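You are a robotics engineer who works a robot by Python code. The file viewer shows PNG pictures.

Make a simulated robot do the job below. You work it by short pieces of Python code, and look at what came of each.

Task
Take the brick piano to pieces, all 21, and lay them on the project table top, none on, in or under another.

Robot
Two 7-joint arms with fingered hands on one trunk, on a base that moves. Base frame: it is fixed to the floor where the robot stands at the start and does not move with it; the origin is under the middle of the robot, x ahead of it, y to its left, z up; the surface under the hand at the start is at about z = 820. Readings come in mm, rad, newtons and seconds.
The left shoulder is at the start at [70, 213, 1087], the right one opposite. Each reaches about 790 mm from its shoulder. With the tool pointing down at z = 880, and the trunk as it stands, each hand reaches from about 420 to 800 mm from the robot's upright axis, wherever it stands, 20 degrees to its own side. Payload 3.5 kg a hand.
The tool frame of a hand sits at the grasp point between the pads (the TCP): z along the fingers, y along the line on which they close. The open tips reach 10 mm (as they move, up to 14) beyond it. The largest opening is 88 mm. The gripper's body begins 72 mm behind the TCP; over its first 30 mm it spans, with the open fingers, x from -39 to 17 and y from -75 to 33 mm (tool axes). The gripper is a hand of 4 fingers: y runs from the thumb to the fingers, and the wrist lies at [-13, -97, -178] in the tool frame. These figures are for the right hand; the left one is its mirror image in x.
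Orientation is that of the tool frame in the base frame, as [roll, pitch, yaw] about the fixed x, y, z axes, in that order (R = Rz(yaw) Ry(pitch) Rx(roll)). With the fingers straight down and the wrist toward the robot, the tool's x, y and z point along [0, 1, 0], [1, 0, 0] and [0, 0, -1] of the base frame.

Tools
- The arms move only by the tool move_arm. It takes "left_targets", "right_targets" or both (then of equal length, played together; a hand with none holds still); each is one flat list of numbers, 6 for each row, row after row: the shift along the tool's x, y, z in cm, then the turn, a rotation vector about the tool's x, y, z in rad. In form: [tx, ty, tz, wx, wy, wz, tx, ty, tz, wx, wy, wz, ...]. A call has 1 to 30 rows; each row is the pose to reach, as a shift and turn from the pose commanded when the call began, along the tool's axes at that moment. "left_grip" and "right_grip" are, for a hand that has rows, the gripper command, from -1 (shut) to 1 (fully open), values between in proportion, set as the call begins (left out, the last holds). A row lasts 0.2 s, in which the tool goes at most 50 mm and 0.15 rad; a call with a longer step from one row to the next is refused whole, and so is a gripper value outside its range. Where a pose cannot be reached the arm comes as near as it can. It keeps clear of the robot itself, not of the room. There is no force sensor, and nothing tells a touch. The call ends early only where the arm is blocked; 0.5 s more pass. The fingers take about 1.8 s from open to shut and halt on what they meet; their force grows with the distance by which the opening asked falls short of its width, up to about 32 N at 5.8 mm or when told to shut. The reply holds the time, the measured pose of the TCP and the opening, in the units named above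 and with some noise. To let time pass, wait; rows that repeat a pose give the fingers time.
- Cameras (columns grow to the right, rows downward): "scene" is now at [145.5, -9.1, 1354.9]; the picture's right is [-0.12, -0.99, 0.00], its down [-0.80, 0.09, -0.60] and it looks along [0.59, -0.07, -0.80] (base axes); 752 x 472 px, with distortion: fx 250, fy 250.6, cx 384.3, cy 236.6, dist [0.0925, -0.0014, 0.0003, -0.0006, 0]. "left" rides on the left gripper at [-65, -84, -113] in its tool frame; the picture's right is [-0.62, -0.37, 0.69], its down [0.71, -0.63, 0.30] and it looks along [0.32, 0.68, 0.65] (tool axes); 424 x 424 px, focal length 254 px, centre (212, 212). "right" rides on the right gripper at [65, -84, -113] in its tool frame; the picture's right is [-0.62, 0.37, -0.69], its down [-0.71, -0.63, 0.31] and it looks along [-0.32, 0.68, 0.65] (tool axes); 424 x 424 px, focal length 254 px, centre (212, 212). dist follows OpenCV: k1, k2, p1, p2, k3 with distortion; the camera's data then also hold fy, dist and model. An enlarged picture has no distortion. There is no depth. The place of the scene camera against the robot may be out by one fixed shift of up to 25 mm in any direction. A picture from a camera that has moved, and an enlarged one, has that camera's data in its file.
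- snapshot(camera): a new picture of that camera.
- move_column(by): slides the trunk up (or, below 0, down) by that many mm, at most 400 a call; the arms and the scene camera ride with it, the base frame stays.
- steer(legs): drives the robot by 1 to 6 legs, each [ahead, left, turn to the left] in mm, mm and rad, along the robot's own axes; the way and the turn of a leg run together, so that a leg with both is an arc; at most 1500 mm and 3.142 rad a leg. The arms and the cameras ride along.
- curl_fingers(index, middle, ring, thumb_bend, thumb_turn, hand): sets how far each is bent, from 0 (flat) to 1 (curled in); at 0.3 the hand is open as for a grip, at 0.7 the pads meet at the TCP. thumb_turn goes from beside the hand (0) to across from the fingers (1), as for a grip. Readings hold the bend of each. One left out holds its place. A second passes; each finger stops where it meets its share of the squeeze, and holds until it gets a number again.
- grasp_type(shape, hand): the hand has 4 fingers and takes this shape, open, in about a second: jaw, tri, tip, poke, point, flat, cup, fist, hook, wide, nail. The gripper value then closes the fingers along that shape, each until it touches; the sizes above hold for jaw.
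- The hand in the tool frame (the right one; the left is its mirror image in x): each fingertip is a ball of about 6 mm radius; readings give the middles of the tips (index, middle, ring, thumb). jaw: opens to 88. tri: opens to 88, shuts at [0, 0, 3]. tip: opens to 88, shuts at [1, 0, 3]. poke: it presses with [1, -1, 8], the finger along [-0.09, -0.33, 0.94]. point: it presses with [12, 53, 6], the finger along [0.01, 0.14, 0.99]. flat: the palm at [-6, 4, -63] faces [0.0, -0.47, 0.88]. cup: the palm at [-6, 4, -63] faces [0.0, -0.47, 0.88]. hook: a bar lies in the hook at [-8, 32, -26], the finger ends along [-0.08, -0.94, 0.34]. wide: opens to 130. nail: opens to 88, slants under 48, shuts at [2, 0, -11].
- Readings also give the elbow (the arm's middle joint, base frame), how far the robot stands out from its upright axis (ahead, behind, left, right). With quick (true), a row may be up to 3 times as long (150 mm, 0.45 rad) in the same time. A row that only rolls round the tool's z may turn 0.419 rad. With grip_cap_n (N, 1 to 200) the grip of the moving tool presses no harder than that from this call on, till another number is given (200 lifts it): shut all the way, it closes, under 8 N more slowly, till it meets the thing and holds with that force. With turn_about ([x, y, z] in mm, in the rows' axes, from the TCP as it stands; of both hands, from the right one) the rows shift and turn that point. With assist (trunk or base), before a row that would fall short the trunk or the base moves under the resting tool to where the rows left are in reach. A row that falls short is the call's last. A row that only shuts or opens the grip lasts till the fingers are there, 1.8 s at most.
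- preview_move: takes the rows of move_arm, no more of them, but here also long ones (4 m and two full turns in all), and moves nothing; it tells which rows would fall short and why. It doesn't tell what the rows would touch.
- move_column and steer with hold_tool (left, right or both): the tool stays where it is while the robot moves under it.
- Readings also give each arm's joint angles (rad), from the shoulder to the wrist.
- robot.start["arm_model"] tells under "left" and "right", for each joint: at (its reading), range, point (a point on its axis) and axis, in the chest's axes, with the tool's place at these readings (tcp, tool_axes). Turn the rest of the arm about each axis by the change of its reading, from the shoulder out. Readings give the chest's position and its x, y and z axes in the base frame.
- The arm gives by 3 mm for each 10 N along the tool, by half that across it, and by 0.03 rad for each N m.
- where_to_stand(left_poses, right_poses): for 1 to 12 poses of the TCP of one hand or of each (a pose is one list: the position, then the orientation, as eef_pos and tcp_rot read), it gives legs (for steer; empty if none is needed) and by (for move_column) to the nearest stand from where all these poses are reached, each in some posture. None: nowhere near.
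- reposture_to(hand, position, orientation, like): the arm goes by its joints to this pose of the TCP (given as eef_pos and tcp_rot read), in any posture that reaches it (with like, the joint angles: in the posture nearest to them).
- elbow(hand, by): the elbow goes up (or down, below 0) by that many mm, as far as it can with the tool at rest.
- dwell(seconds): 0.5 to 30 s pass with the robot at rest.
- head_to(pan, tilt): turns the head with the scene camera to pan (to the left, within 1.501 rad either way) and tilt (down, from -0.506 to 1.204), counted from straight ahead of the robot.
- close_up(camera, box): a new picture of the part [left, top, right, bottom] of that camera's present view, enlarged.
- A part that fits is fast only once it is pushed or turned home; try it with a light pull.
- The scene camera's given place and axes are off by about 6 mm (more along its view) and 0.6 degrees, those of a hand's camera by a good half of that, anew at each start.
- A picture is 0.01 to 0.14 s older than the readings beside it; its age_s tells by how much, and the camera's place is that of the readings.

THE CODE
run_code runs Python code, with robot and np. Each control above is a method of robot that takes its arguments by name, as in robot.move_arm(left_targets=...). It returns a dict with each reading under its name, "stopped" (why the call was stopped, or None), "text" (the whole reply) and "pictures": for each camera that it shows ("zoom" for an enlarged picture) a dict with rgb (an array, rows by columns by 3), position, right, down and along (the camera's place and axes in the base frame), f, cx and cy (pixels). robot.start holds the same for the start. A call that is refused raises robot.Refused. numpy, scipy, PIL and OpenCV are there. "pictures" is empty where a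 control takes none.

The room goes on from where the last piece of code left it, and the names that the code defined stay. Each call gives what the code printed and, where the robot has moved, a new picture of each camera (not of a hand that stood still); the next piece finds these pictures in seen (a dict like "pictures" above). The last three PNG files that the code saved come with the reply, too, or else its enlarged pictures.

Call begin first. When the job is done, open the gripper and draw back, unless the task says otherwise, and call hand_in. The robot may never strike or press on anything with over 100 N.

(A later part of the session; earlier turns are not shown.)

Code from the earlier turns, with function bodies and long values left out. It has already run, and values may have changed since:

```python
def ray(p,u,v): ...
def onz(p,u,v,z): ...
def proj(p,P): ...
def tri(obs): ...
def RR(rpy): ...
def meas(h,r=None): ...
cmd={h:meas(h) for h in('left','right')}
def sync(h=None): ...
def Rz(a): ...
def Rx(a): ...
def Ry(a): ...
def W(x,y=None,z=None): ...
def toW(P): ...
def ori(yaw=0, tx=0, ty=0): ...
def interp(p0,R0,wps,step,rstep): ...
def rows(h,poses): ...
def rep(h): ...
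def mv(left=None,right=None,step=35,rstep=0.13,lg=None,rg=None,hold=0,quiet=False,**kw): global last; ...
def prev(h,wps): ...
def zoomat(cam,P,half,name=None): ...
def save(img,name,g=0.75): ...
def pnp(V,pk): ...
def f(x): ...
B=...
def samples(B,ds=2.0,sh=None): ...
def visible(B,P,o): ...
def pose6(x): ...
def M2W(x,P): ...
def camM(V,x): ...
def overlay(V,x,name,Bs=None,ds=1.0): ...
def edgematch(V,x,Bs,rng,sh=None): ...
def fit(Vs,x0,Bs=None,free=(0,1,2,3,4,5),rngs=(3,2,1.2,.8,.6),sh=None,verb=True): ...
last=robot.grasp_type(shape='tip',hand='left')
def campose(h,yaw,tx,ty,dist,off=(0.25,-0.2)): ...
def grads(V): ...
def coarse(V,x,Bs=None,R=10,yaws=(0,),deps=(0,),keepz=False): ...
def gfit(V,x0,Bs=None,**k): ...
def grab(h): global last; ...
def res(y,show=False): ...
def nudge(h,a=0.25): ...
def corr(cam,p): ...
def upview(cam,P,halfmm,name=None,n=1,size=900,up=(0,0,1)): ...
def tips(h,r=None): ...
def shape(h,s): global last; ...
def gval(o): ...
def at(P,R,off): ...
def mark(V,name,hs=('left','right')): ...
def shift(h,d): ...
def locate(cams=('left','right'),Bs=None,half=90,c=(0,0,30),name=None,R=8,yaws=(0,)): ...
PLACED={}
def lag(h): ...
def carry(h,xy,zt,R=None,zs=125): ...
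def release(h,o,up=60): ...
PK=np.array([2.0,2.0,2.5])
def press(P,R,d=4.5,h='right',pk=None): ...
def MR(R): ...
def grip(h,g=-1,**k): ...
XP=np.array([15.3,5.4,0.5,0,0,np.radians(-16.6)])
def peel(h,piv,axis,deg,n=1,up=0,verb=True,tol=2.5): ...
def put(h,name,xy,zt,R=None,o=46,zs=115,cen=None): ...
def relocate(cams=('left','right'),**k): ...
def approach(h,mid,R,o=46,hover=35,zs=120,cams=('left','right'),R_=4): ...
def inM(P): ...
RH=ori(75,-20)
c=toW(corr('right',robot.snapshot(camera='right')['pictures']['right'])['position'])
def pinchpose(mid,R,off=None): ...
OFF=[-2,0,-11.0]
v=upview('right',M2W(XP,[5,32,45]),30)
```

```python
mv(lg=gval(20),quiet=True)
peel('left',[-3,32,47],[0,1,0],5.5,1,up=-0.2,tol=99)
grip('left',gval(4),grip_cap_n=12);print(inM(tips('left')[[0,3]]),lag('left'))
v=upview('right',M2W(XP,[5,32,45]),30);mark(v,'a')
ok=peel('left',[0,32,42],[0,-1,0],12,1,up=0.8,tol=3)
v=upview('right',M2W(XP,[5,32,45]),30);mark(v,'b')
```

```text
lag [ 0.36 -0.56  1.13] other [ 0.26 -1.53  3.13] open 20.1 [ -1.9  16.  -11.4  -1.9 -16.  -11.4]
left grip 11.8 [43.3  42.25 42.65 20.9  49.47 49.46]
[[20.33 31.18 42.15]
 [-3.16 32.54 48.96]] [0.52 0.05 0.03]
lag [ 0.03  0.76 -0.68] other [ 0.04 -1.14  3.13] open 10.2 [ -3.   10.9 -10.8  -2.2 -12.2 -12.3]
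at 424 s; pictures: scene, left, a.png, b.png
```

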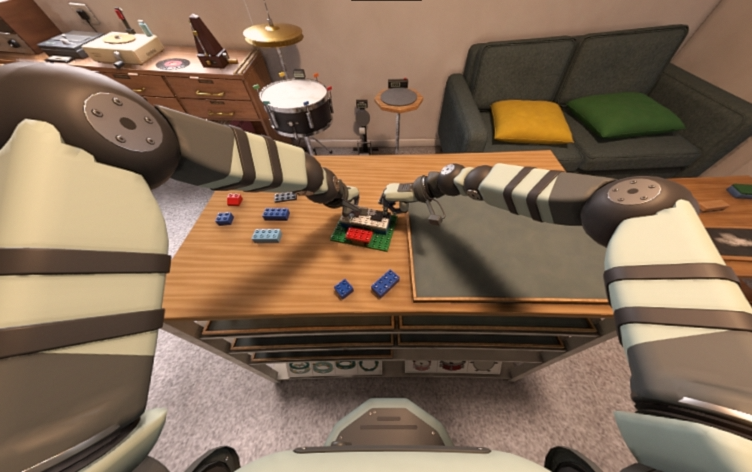

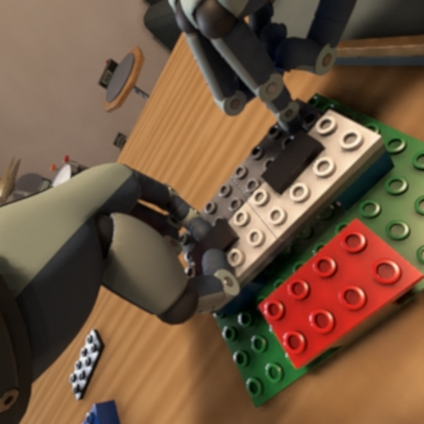

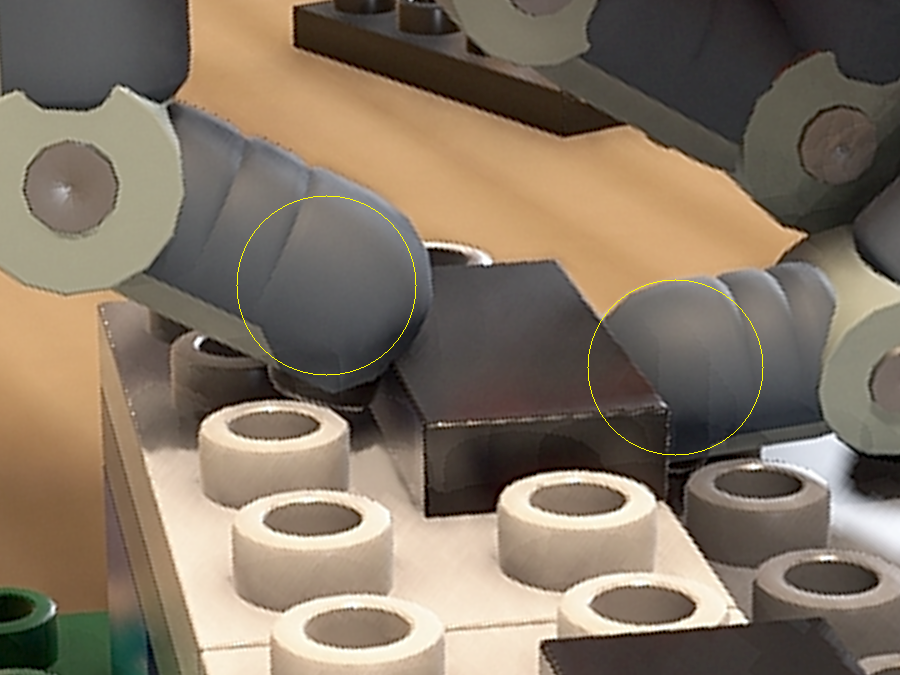

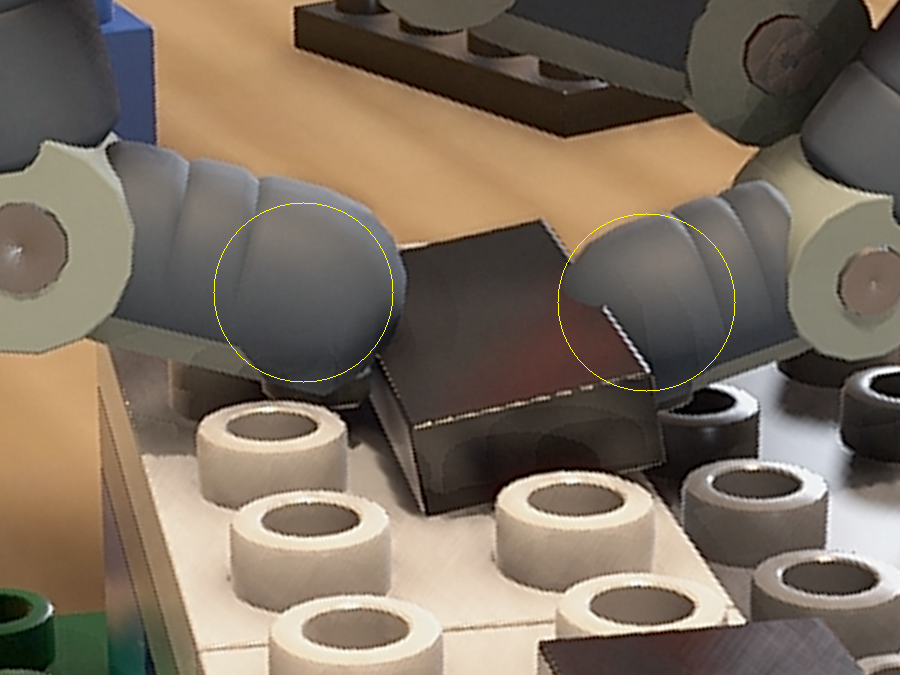

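```python
ok=peel('left',[0,32,42],[0,-1,0],7,1,up=1.5,tol=3)
v=upview('right',M2W(XP,[5,32,47]),30);mark(v,'a')
if ok:
    mv(left=shift('left',[0,0,4]),step=4)
    v=upview('right',M2W(XP,[5,32,47]),30);mark(v,'b')
```

```text
lag [-0.74  0.99  0.37] other [ 0.02 -0.84  3.23] open 9.6 [ -3.2   9.4 -10.8  -2.8 -12.7 -11. ]
left at [31.83 49.5  42.09] err [-0.26  1.43 -1.63] rot [-0.07 -0.05  0.08] open 8.5
at 426 s; pictures: scene, left, a.png, b.png
```

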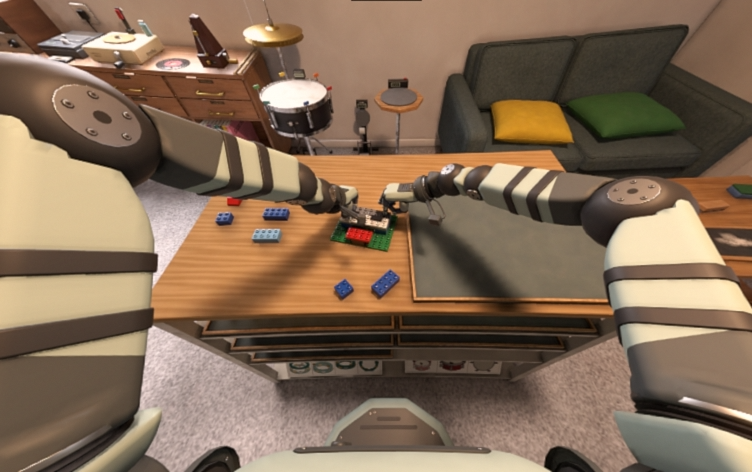

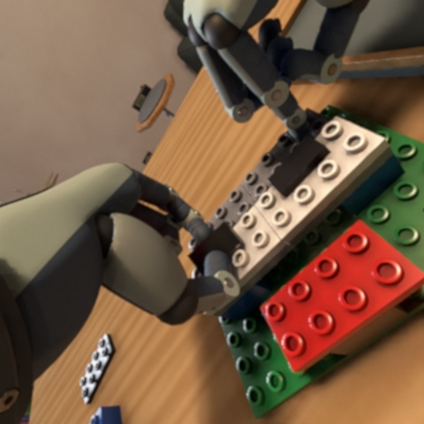

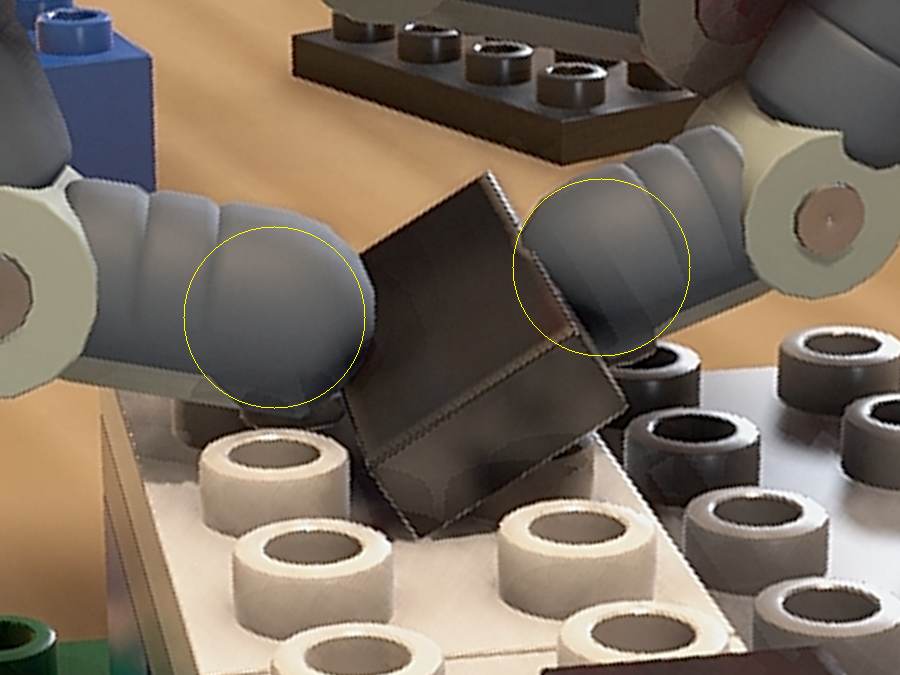

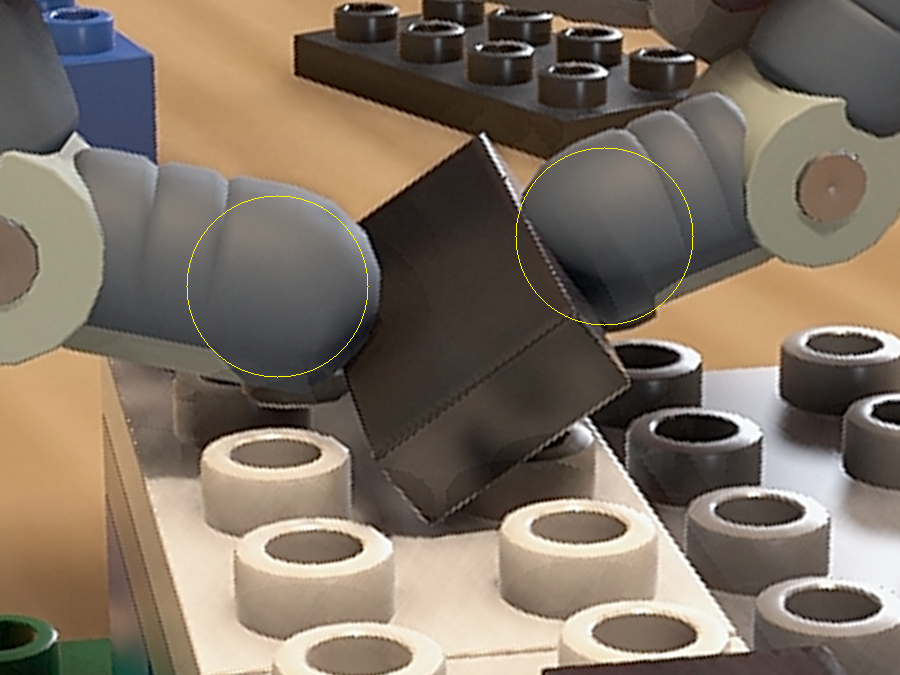

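```python
R=cmd['left'][1];p=toW(cmd['left'][0])
mv(left=[(W(p+[0,0,10]),R),(W(40,130,50),R),(W(60,165,22),R)],step=16,lg=gval(4),grip_cap_n=5)
v=upview('left',cmd['left'][0]+[0,0,8],40,'a',size=600)
v=upview('scene',cmd['left'][0]+[0,0,0],60,'b',size=600)
```

```text
left at [ 59.31 167.47  20.79] err [-0.69  2.47 -1.21] rot [-0.07 -0.05  0.08] open 10.1
at 428 s; pictures: scene, left, a.png, b.png
```

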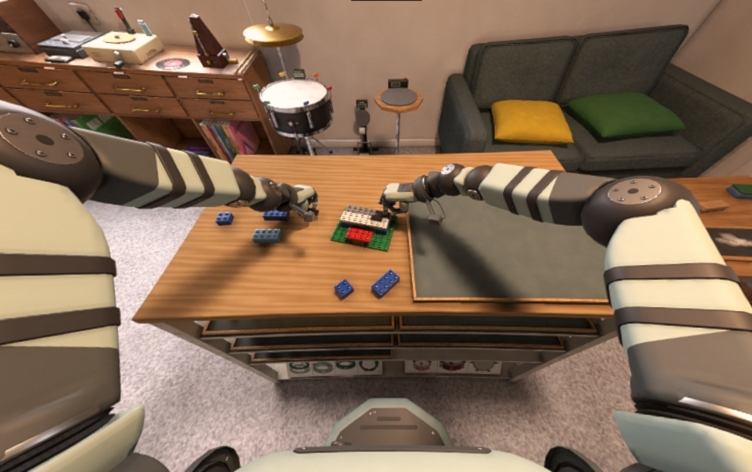

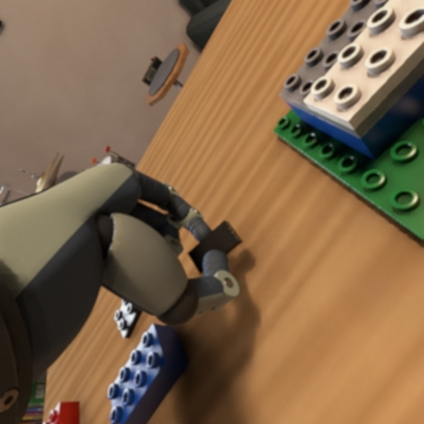

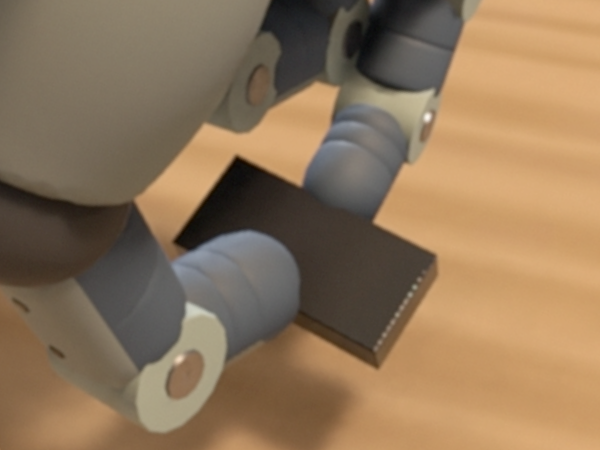

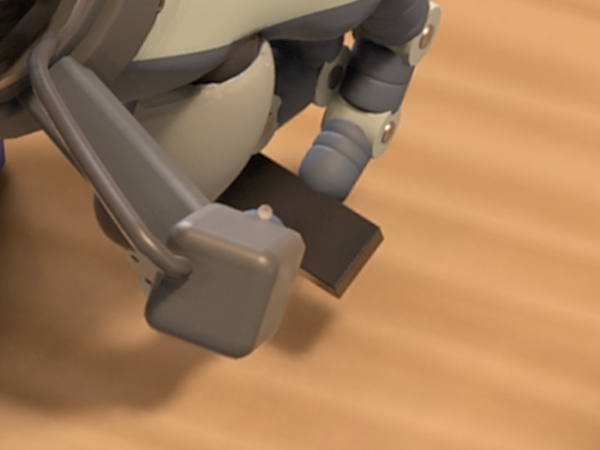

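```python
B.pop('tileL')
put('left','tileL',(150,180),2,ori(-10,8),o=30,zs=25)
v=upview('scene',W(120,200,0),90,'b',size=600)
```

```text
down at [150.49 180.1   -2.75] [-0.1  -0.2   0.95] 10.3
at 439 s; pictures: scene, left, b.png
```

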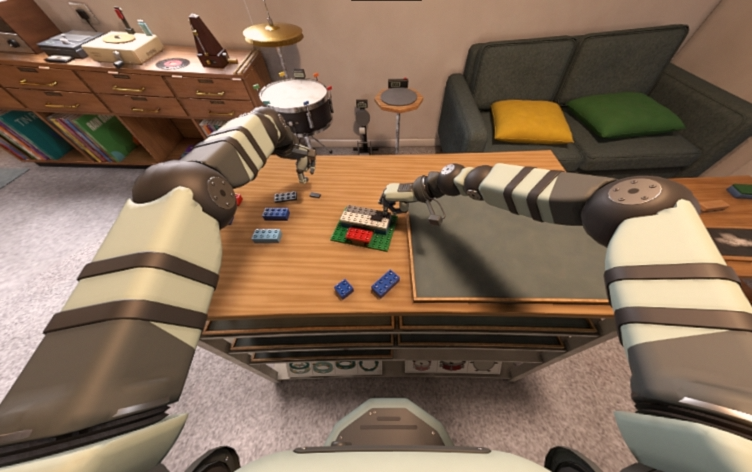

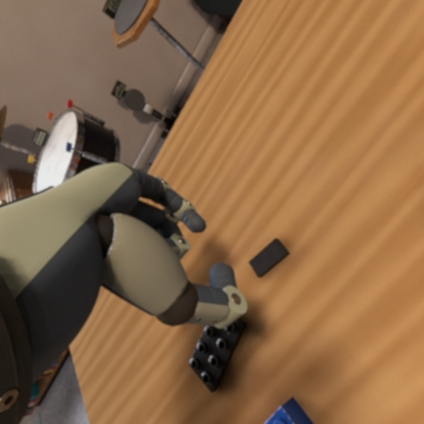

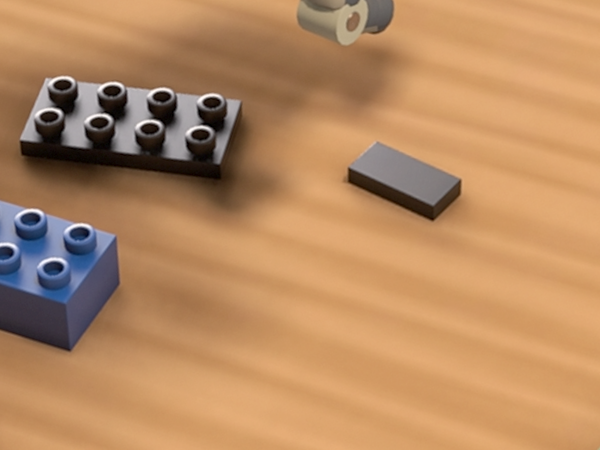

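```python
def unpress(h,up=30):
    mv(**{h:[shift(h,[0,0,8]),shift(h,[0,0,up])]},step=8,quiet=True);nudge(h)
unpress('right',30)
relocate(('right','scene'),R=4)
mv(right=at(M2W(XP,[-32,-64,70]),RH,PK),quiet=True)
press([-32,-64,6.4],RH,3.5)
OFF=[-2,0,-11.0]
approach('left',[8.5,-32,45.4],ori(0,12.5,-8),o=26,hover=25,zs=100)
print(inM(tips('left')[[0,3]]))
grip('left',gval(4),grip_cap_n=12);print(inM(tips('left')[[0,3]]),lag('left'))
v=upview('left',M2W(XP,[8,-32,45]),35);mark(v,'a')
v=upview('right',M2W(XP,[5,-32,45]),30);mark(v,'b')
```

```text
right sees model at [16.69 16.19  0.77] [  0.26   0.06 -13.88]
scene sees model at [16.5  16.28 -0.27] [ -0.7   -0.1  -14.15]
right at [-27.73 -41.03  15.19] err [1.   0.24 4.13] rot [ 0.13 -0.51 -0.22] open 0.0
tip [-29.   -38.91  13.15]
left sees model at [16.46 16.99  1.12] [  0.11   0.07 -13.95]
right sees model at [16.   16.63  0.37] [  0.05  -0.1  -13.98]
left at [ 15.6  -14.31  34.79] err [ 1.08  0.96 -0.2 ] rot [-0.25 -0.16  0.11] open 25.8
[[ 27.28 -29.54  40.49]
 [ -9.87 -29.23  48.94]]
left grip 11.4 [ 27.06 -19.29  42.55   5.15 -13.25  49.6 ]
[[ 19.21 -32.42  42.05]
 [ -3.5  -31.85  49.1 ]] [ 0.53  0.23 -0.3 ]
at 451 s; pictures: scene, right, left, a.png, b.png
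```

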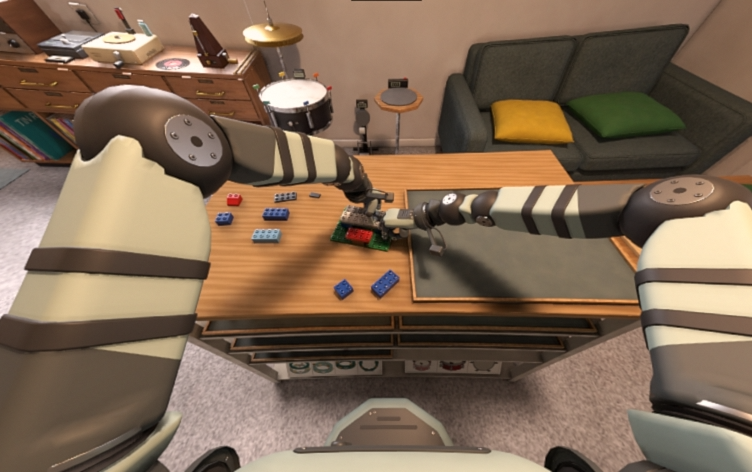

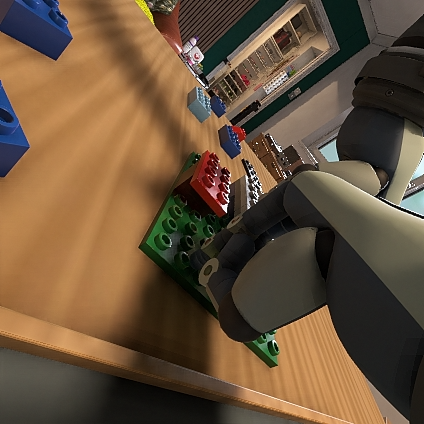

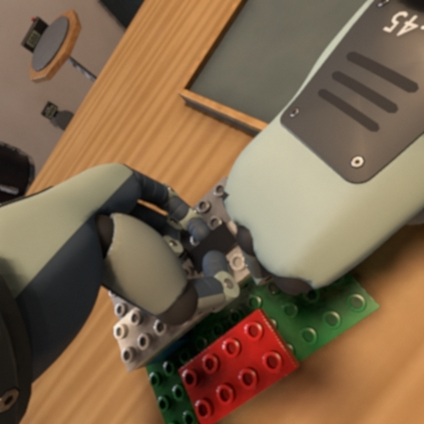

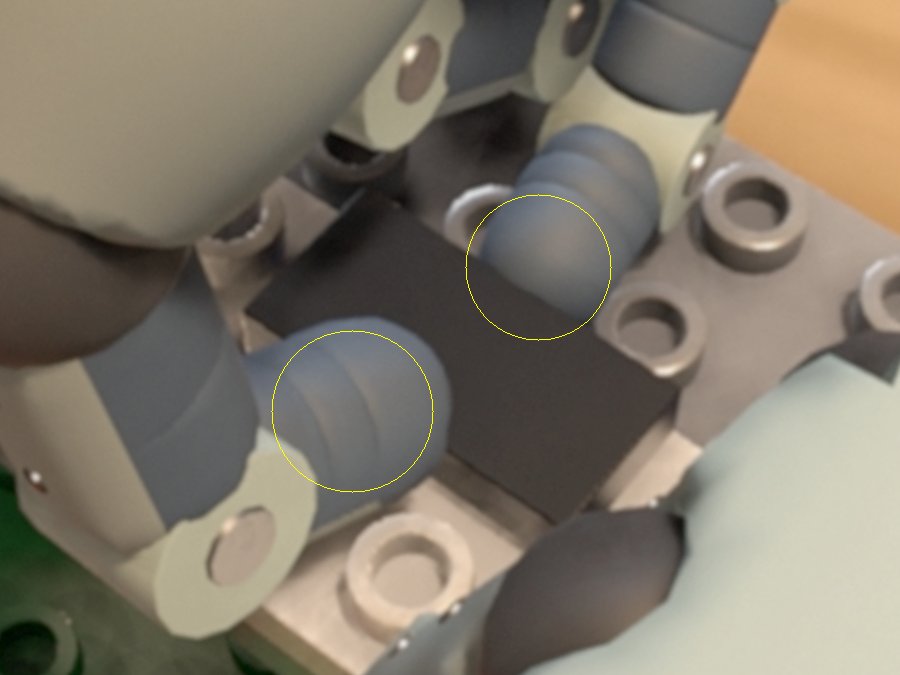

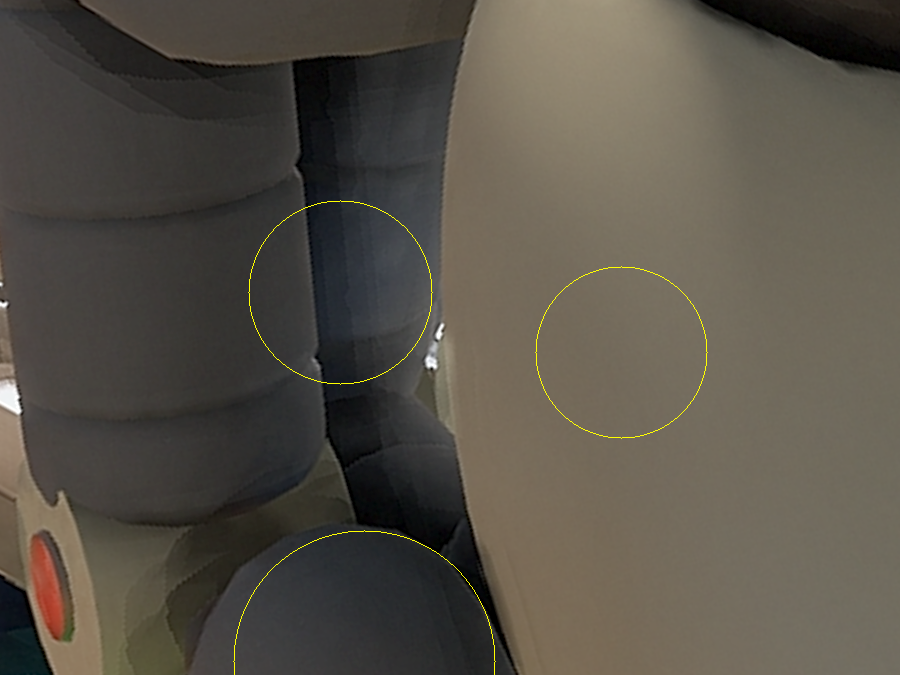

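```python
ok=peel('left',[0,-32,42],[0,-1,0],12,1,up=0.8,tol=3)
v=upview('left',M2W(XP,[8,-32,45]),35,'a',size=600)
if ok: ok=peel('left',[0,-32,42],[0,-1,0],6,1,up=1.5,tol=3)
if ok:
    mv(left=shift('left',[0,0,5]),step=4,lg=gval(4),grip_cap_n=6)
v=upview('left',M2W(XP,[8,-32,48]),35,'b',size=600)
```

```text
lag [-0.14  0.32  0.07] other [1.09 0.45 4.03] open 10.5 [ -3.   10.4  -9.7  -2.4 -13.  -12.2]
lag [-0.69  1.34 -1.64] other [1.29 0.36 4.03] open 9.4 [ -1.8  10.2 -10.2  -2.4 -13.  -12.2]
left at [ 16.53 -16.25  44.99] err [ 0.13 -0.51  0.46] rot [-0.15  0.12  0.12] open 8.9
at 454 s; pictures: scene, left, a.png, b.png
```

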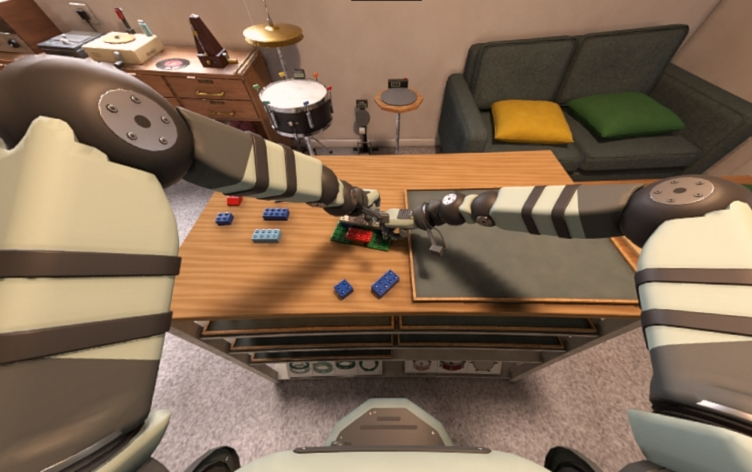

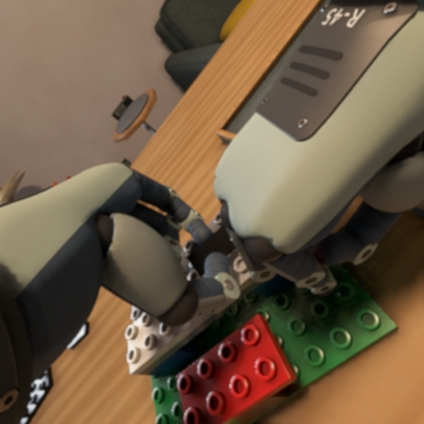

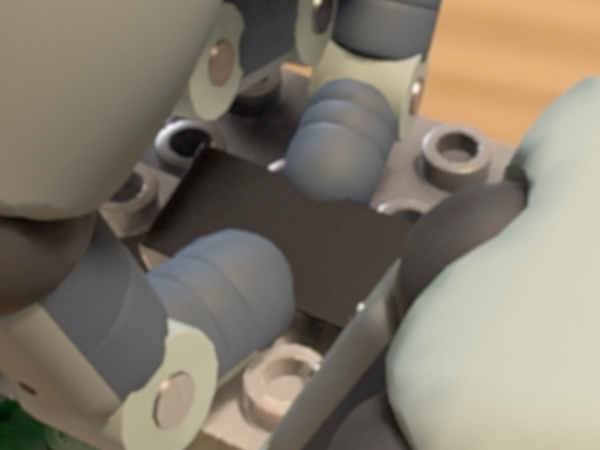

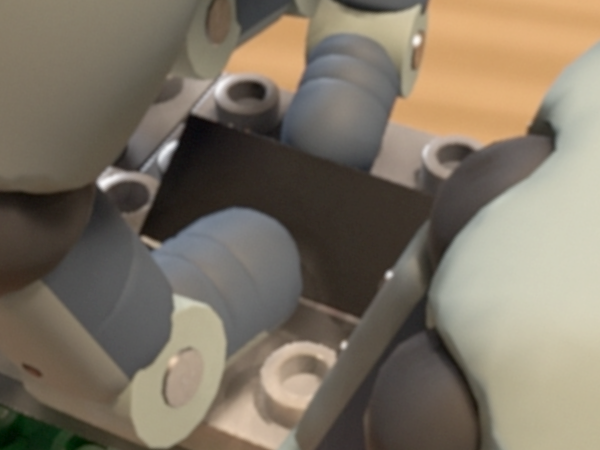

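```python
B.pop('tileR')
R=cmd['left'][1];p=toW(cmd['left'][0])
mv(left=[(W(p+[2,4,9]),R),(W(60,30,58),R),(W(130,80,50),R)],step=14,lg=gval(4),grip_cap_n=5)
put('left','tileR',(175,105),1,ori(-15,8,-8),o=30,zs=40)
v=upview('scene',W(150,130,0),90,'b',size=600)
```

```text
left at [129.11  80.38  48.49] err [-0.89  0.38 -1.51] rot [-0.05  0.27 -0.01] open 9.0
down at [175. 105.   1.] [-10.12  -6.32  33.79] 9.0
at 465 s; pictures: scene, left, b.png
```

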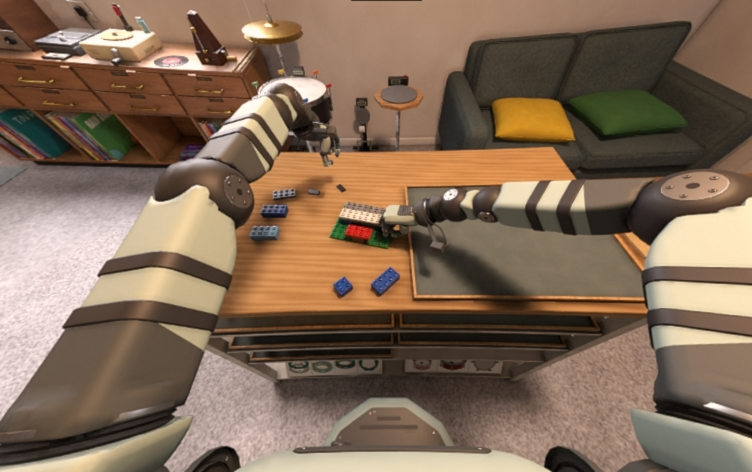

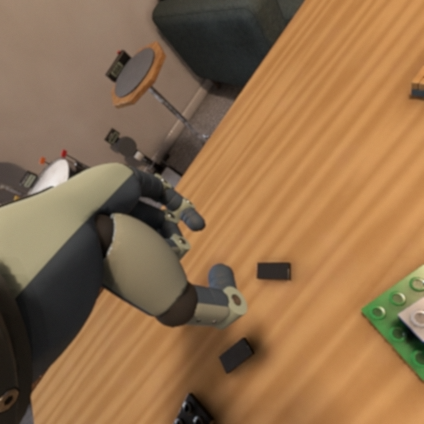

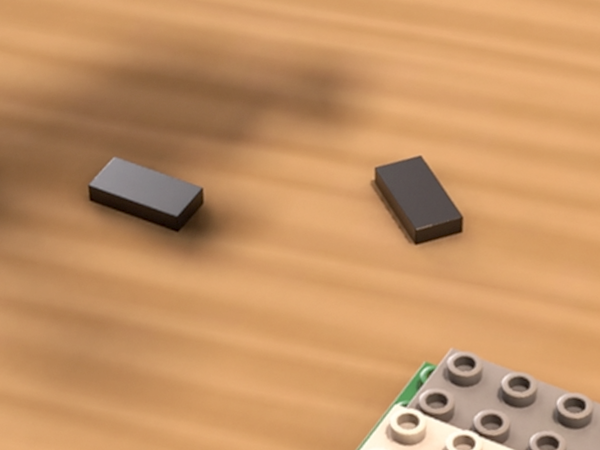

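```python
print(last['text'][-900:]);rep('left');rep('right')
_mv0=mv
def mv(*a,**k):
    ok=_mv0(*a,**k)
    t=last['text']
    for ln in t.split('\n'):
        if 'short' in ln: print('!!',ln[:300]);ok=False
    if not ok:
        for h in('left','right'):
            if k.get(h) is not None: sync(h)
        raise RuntimeError('move fell short or stopped')
    return ok
```

```text
1.4, 20.5, -10.3], [6.9, -2.9, -39.9], [21.0, -6.1, -47.6], [-0.3, -22.4, -11.0]]
left_joint angles: [1.85, 0.044, 0.295, 0.464, 0.044, -0.866, -0.286]
left_elbow: [384.2, 435.2, 1127.8]
right_eef_pos: [548.3, 210.3, 834.3]
right_tcp_rot: [2.786, 0.007, 2.811]
right_opening: 0.0
right_shape: poke
right_bend: [0.71, 0.93, 0.95, 1.0, 1.0]
right_fingertips: [[1.6, -1.2, 2.9], [-8.5, -3.0, -39.4], [-22.1, -5.6, -46.7], [4.9, -3.0, -33.6]]
right_joint angles: [1.808, 0.492, 0.867, 1.571, -0.052, -0.305, -1.527]
right_elbow: [322.6, -113.8, 1118.2]
left joints allow a turn about the tool's z of: [0.0, -0.524]
trunk travel left (down, up): [-638.0, 202.0]
robot x, y, heading: [7.9, 243.6, -0.065]
stands out: [787.0, 265.0, 276.0, 411.0]
chest position: [11.6, 240.8, 1075.4]
chest axes: [[0.9978, -0.0658, -0.0037], [0.0658, 0.9978, 0.0002], [0.0037, -0.0005, 1.0]]
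head pan, tilt: [-0.002, 0.901]
left at [160.62  99.4  105.59] err [-14.38  -5.6   34.59] rot [-0.88 -3.61  0.48] open 30.4
right at [-28.74 -40.89  14.89] err [-0.01  0.38  3.83] rot [ 0.26 -0.48 -0.16] open 0.0
at 465 s; pictures: none, as the robot has not moved
```

```python
sync('left');PLACED['tileR']=(168,98)
mv(left=(W(-30,150,120),ori(-80,0)),quiet=True);nudge('left',.5)
shape('left','tip');mv(lg=gval(76),grip_cap_n=200,quiet=True)
unpress('right',70)
relocate(R=4)
press([32,-48,32],RH,5)
OFF=[0,0,3.3]
Rg=ori(-90,-2.5)
print(prev('left',pinchpose([-48,0,28.8],Rg)))
approach('left',[-48,0,28.6],Rg,o=76,hover=35,zs=100)
print(inM(tips('left')[[0,3]]))
grip('left',gval(48),grip_cap_n=20);print(inM(tips('left')[[0,3]]),lag('left'))
v=upview('left',M2W(XP,[-48,0,30]),60);mark(v,'a')
v=upview('scene',M2W(XP,[-48,0,30]),60);mark(v,'b')
```

```text
left sees model at [16.8  17.75  0.28] [ -0.24  -0.03 -13.93]
right sees model at [16.49 16.36  0.52] [  0.09  -0.04 -13.95]
right at [ 37.97 -40.29  39.99] err [0.6  0.11 4.83] rot [ 0.1  -0.2   0.01] open 0.0
tip [ 36.66 -37.85  37.96]
every row is in reach
left fingertips at the last pose, as now bent (base frame): [[537.0, 238.0, 849.0], [559.0, 282.0, 890.0], [573.0, 281.0, 897.0], [564.0, 321.0, 847.0]]
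left sees model at [16.9  18.06  1.16] [  0.23  -0.16 -13.7 ]
right sees model at [17.26 16.85  1.26] [  0.32  -0.   -13.92]
left at [-28.99  29.64  32.79] err [0.5 0.6 0.4] rot [ 0.25 -0.18  0.23] open 74.8
[[-48.07 -42.88  29.98]
 [-48.12  44.92  28.39]]
left grip 57.6 [-38.45  -6.53  28.58 -20.32  60.71  27.69]
[[-48.2  -36.55  28.08]
 [-46.65  33.08  27.19]] [ 0.91 -0.98 -0.7 ]
at 481 s; pictures: scene, right, left, a.png, b.png
```

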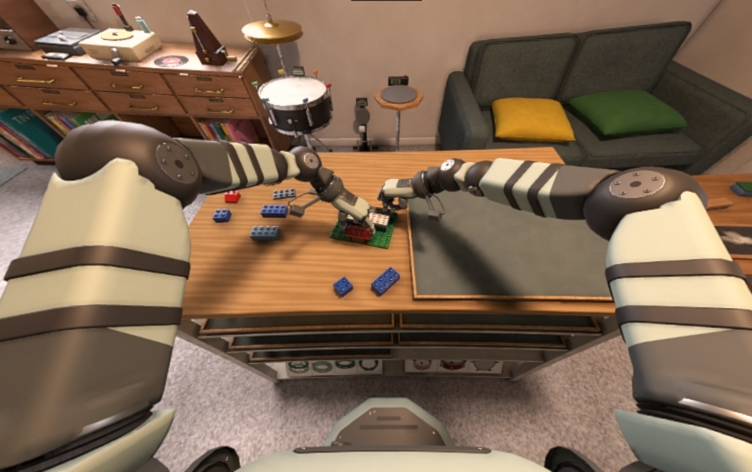

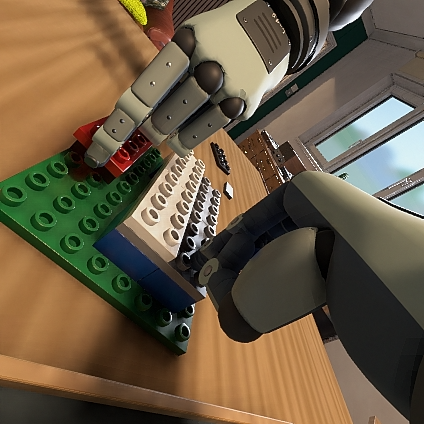

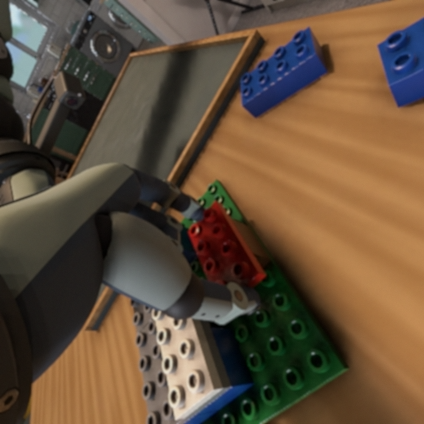

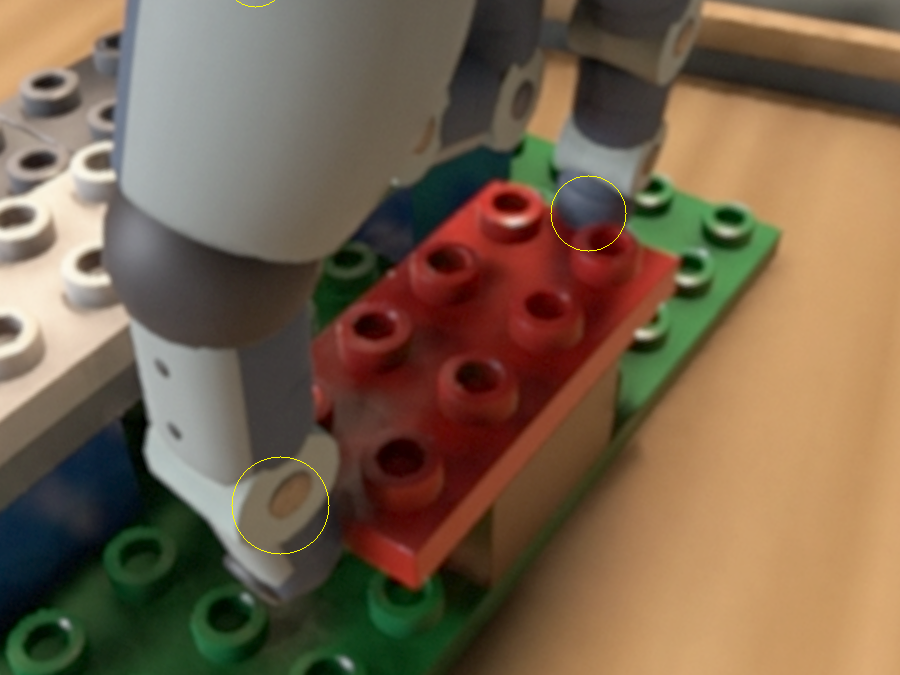

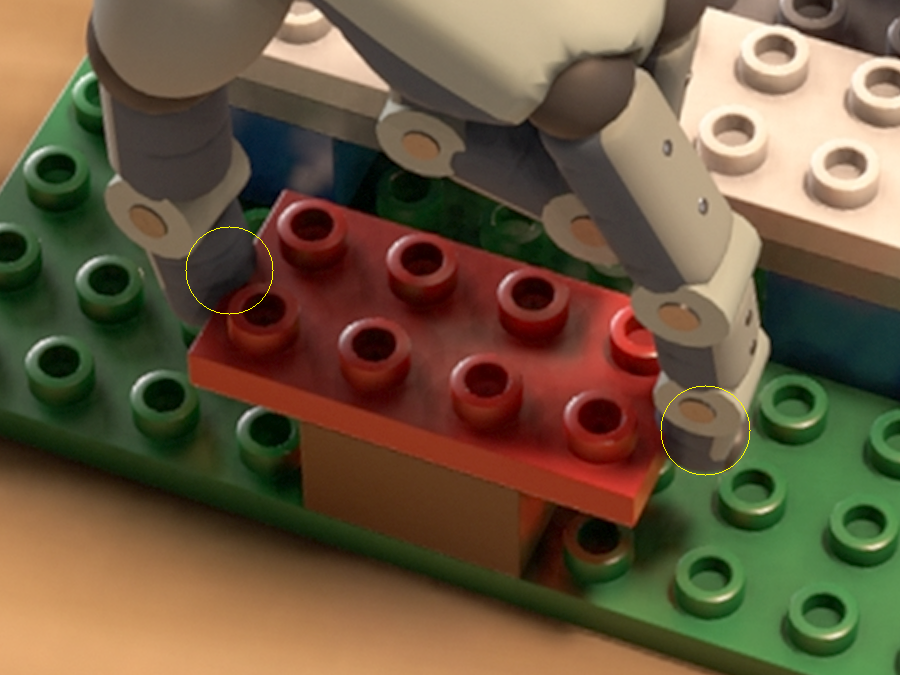

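```python
def mshift(h,d): return shift(h,Rz(XP[5])@np.array(d,float))
mv(left=mshift('left',[0,1,0]),quiet=True)
ok=peel('left',[-48,-15,26.5],[1,0,0],5,2,up=0.2,tol=4)
v=upview('scene',M2W(XP,[-48,0,25]),60);mark(v,'b')
v=upview('right',M2W(XP,[-48,0,25]),50);mark(v,'a')
```

```text
lag [-0.57 -0.42 -0.49] other [ 0.31 -1.61  4.33] open 54.5 [  0.8  36.    2.4  -1.2 -33.5   2.4]
lag [-0.07 -0.47  0.08] other [ 1.08 -1.16  4.13] open 55.6 [  1.1  36.6   4.   -0.4 -33.    2.8]
at 483 s; pictures: scene, left, b.png, a.png
```

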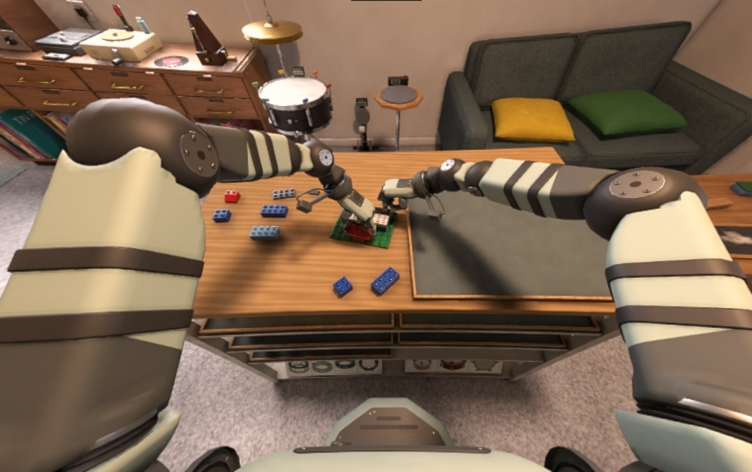

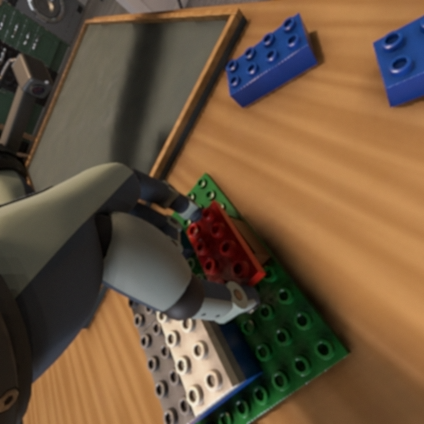

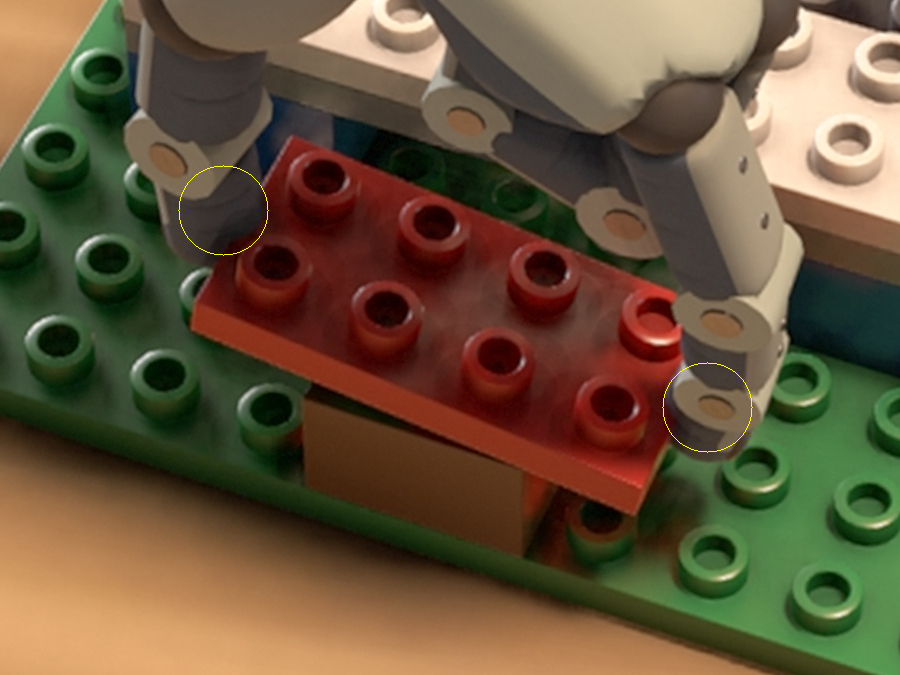

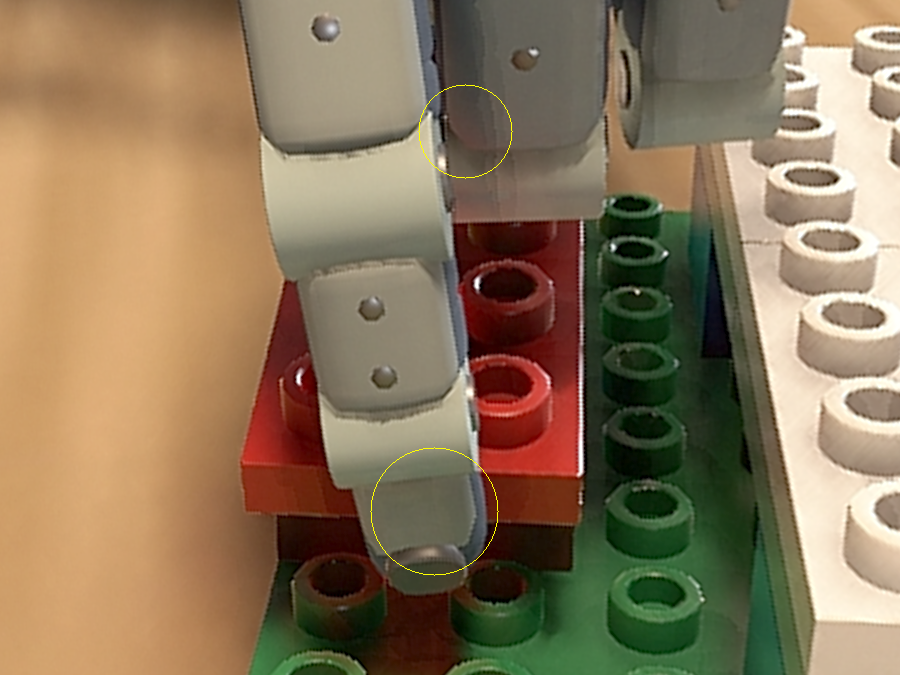

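```python
ok=peel('left',[-48,-15,26.5],[1,0,0],2,1,up=3,tol=4)
mv(left=shift('left',[0,0,12]),step=5,lg=gval(48),grip_cap_n=10)
v=upview('scene',M2W(XP,[-48,0,25]),60,'a',size=500)
assert last['left_opening']>52
B.pop('seat')
put('left','seat',(-100,290),9,ori(-90,-2.5),o=76,zs=70)
v=upview('scene',W(-50,280,0),110,'b',size=500)
```

```text
lag [ 1.38 -1.39 -0.44] other [-0.05 -0.64  5.23] open 55.5 [  1.1  36.6   4.   -0.4 -33.    2.8]
left at [-30.79  26.52  50.49] err [-1.18 -2.06 -0.54] rot [0.06 0.04 0.11] open 59.7
down at [-100.13  290.07    8.87] [ 1.13 -0.28  3.52] 59.3
at 496 s; pictures: scene, left, a.png, b.png
```

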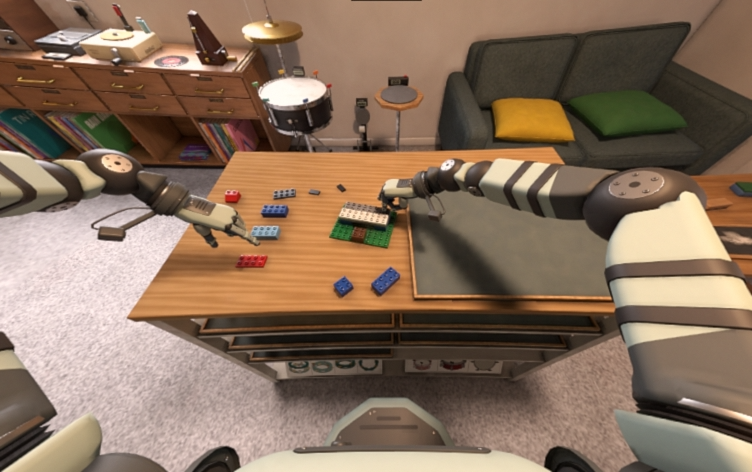

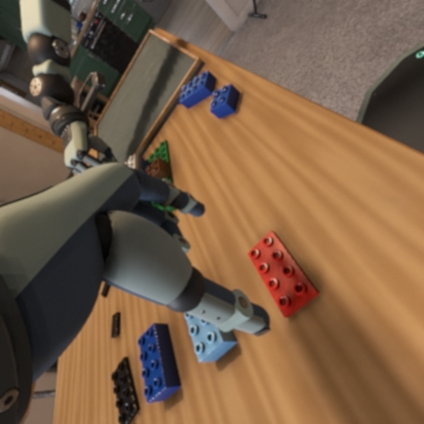

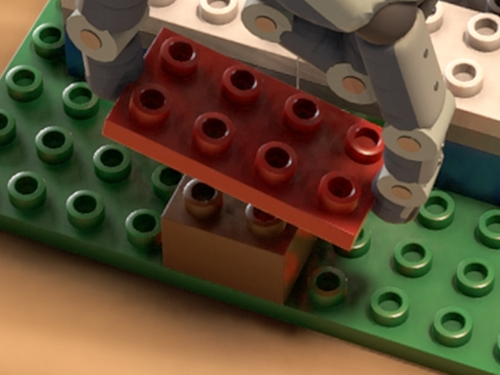

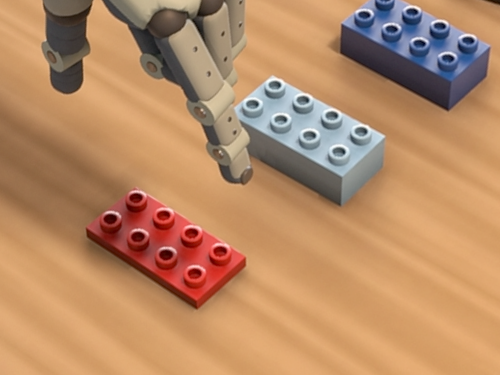

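```python
OFF=[0,0,2.6]
Rg=ori(-90,4,8)
approach('left',[-48,0,20.3],Rg,o=44,hover=35,zs=90)
grip('left',gval(14),grip_cap_n=200);print(inM(tips('left')[[0,3]]),lag('left'))
ok=peel('left',[-48,-16,6.4],[1,0,0],4,3,up=0.1,tol=5)
v=upview('scene',M2W(XP,[-48,0,20]),50,'a',size=600)
if ok:
    ok=peel('left',[-48,-16,6.4],[1,0,0],1,2,up=2.5,tol=5)
    mv(left=shift('left',[0,0,12]),step=5)
v=upview('scene',M2W(XP,[-48,0,25]),60,'b',size=600)
```

```text
left sees model at [17.74 19.18  0.68] [  0.3   -0.17 -12.99]
right sees model at [17.41 18.27  0.33] [  0.14   0.01 -13.08]
left at [-28.55  30.57  23.49] err [1.03 1.11 0.13] rot [ 0.38  0.1  -0.05] open 43.3
left grip 22.7 [-32.61  12.27  18.9  -24.48  48.22  22.19]
[[-47.43 -17.61  18.4 ]
 [-47.63  19.24  21.69]] [ 1.01  1.31 -0.27]
lag [-0.93 -0.48 -0.94] other [-0.39 -0.06  4.23] open 22.5 [ -0.1  19.2   2.8  -0.3 -17.8   2.2]
lag [ 0.13 -0.41  0.08] other [0.08 0.38 4.23] open 22.5 [ -0.1  19.2   2.8  -0.3 -17.8   2.2]
lag [ 0.32  0.98 -0.9 ] other [-0.16 -0.54  4.13] open 22.6 [  0.4  20.8   3.   -0.3 -17.8   2.2]
lag [ 0.54  0.72 -1.21] other [ 0.38 -1.11  4.83] open 22.6 [  0.4  20.8   3.   -0.3 -17.8   2.2]
lag [ 0.24 -0.77 -0.51] other [ 0.07 -0.93  4.33] open 22.6 [  0.4  20.8   3.   -0.3 -17.8   2.2]
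left at [-30.14  25.76  43.19] err [ 0.45  0.65 -0.81] rot [ 0.01 -0.08  0.12] open 23.0
at 507 s; pictures: scene, left, a.png, b.png
```

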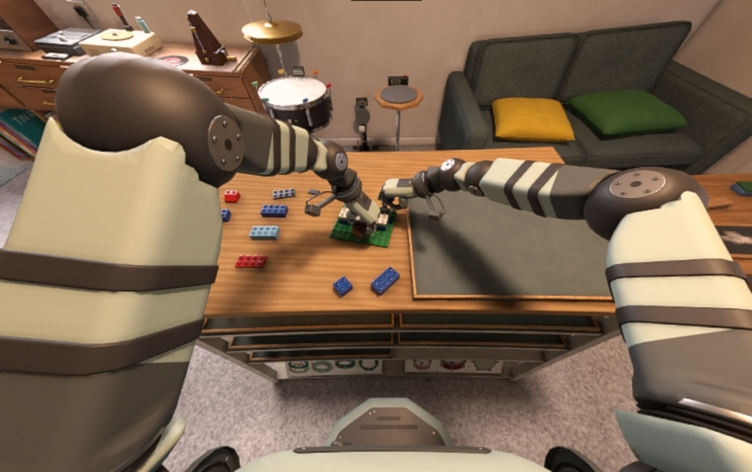

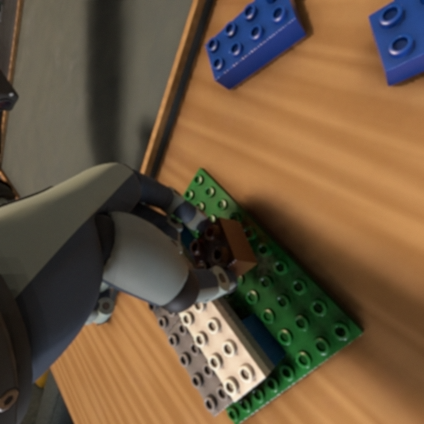

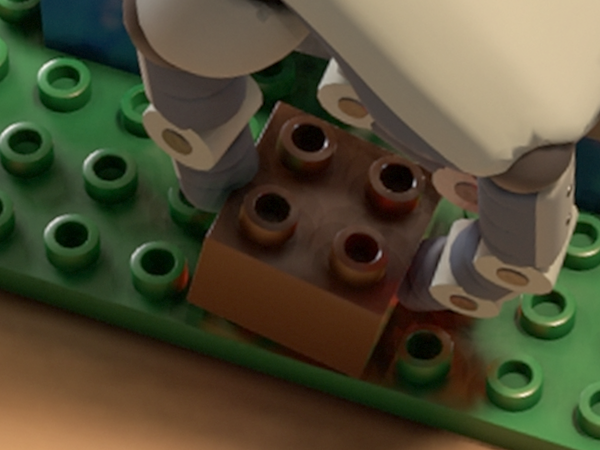

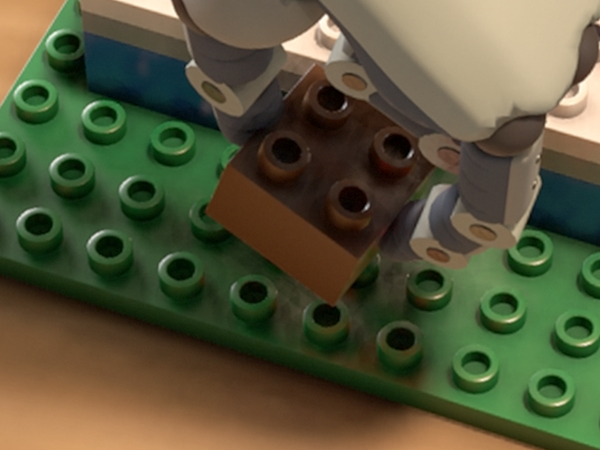

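```python
B.pop('brown')
put('left','brown',(-35,415),17,ori(-45,4,8),o=46,zs=80)
mv(right=shift('right',[0,0,-4.5]),step=1.5)
OFF=[0,0,3.3]
Rg=ori(0,4,-10)
approach('left',[16,-16,32.6],Rg,o=76,hover=35,zs=100)
print(inM(tips('left')[[0,3]]))
grip('left',gval(48),grip_cap_n=200);print(inM(tips('left')[[0,3]]),lag('left'))
v=upview('right',M2W(XP,[-16,-20,35]),30);mark(v,'a')
v=upview('left',M2W(XP,[0,-20,35]),55);mark(v,'b')
```

```text
down at [-34.94 415.2   15.6 ] [ 0.05 -0.61  1.8 ] 23.0
right at [ 36.96 -40.26  38.19] err [-0.4   0.14  7.53] rot [ 0.2  -0.47 -0.04] open 0.0
left sees model at [16.44 18.02  0.55] [  0.16   0.14 -13.  ]
right sees model at [17.78 17.8   0.04] [  0.18   0.02 -12.97]
left at [29.81 -0.24 36.69] err [0.35 0.52 0.35] rot [-0.13 -0.1   0.05] open 75.3
[[ 60.35 -14.84  30.18]
 [-28.58 -14.83  37.2 ]]
left grip 54.3 [62.69 -8.38 29.38 -5.03  7.39 34.22]
[[ 50.32 -15.38  28.88]
 [-19.21 -15.23  33.72]] [-0.57 -0.64 -1.25]
at 528 s; pictures: scene, left, a.png, b.png
```

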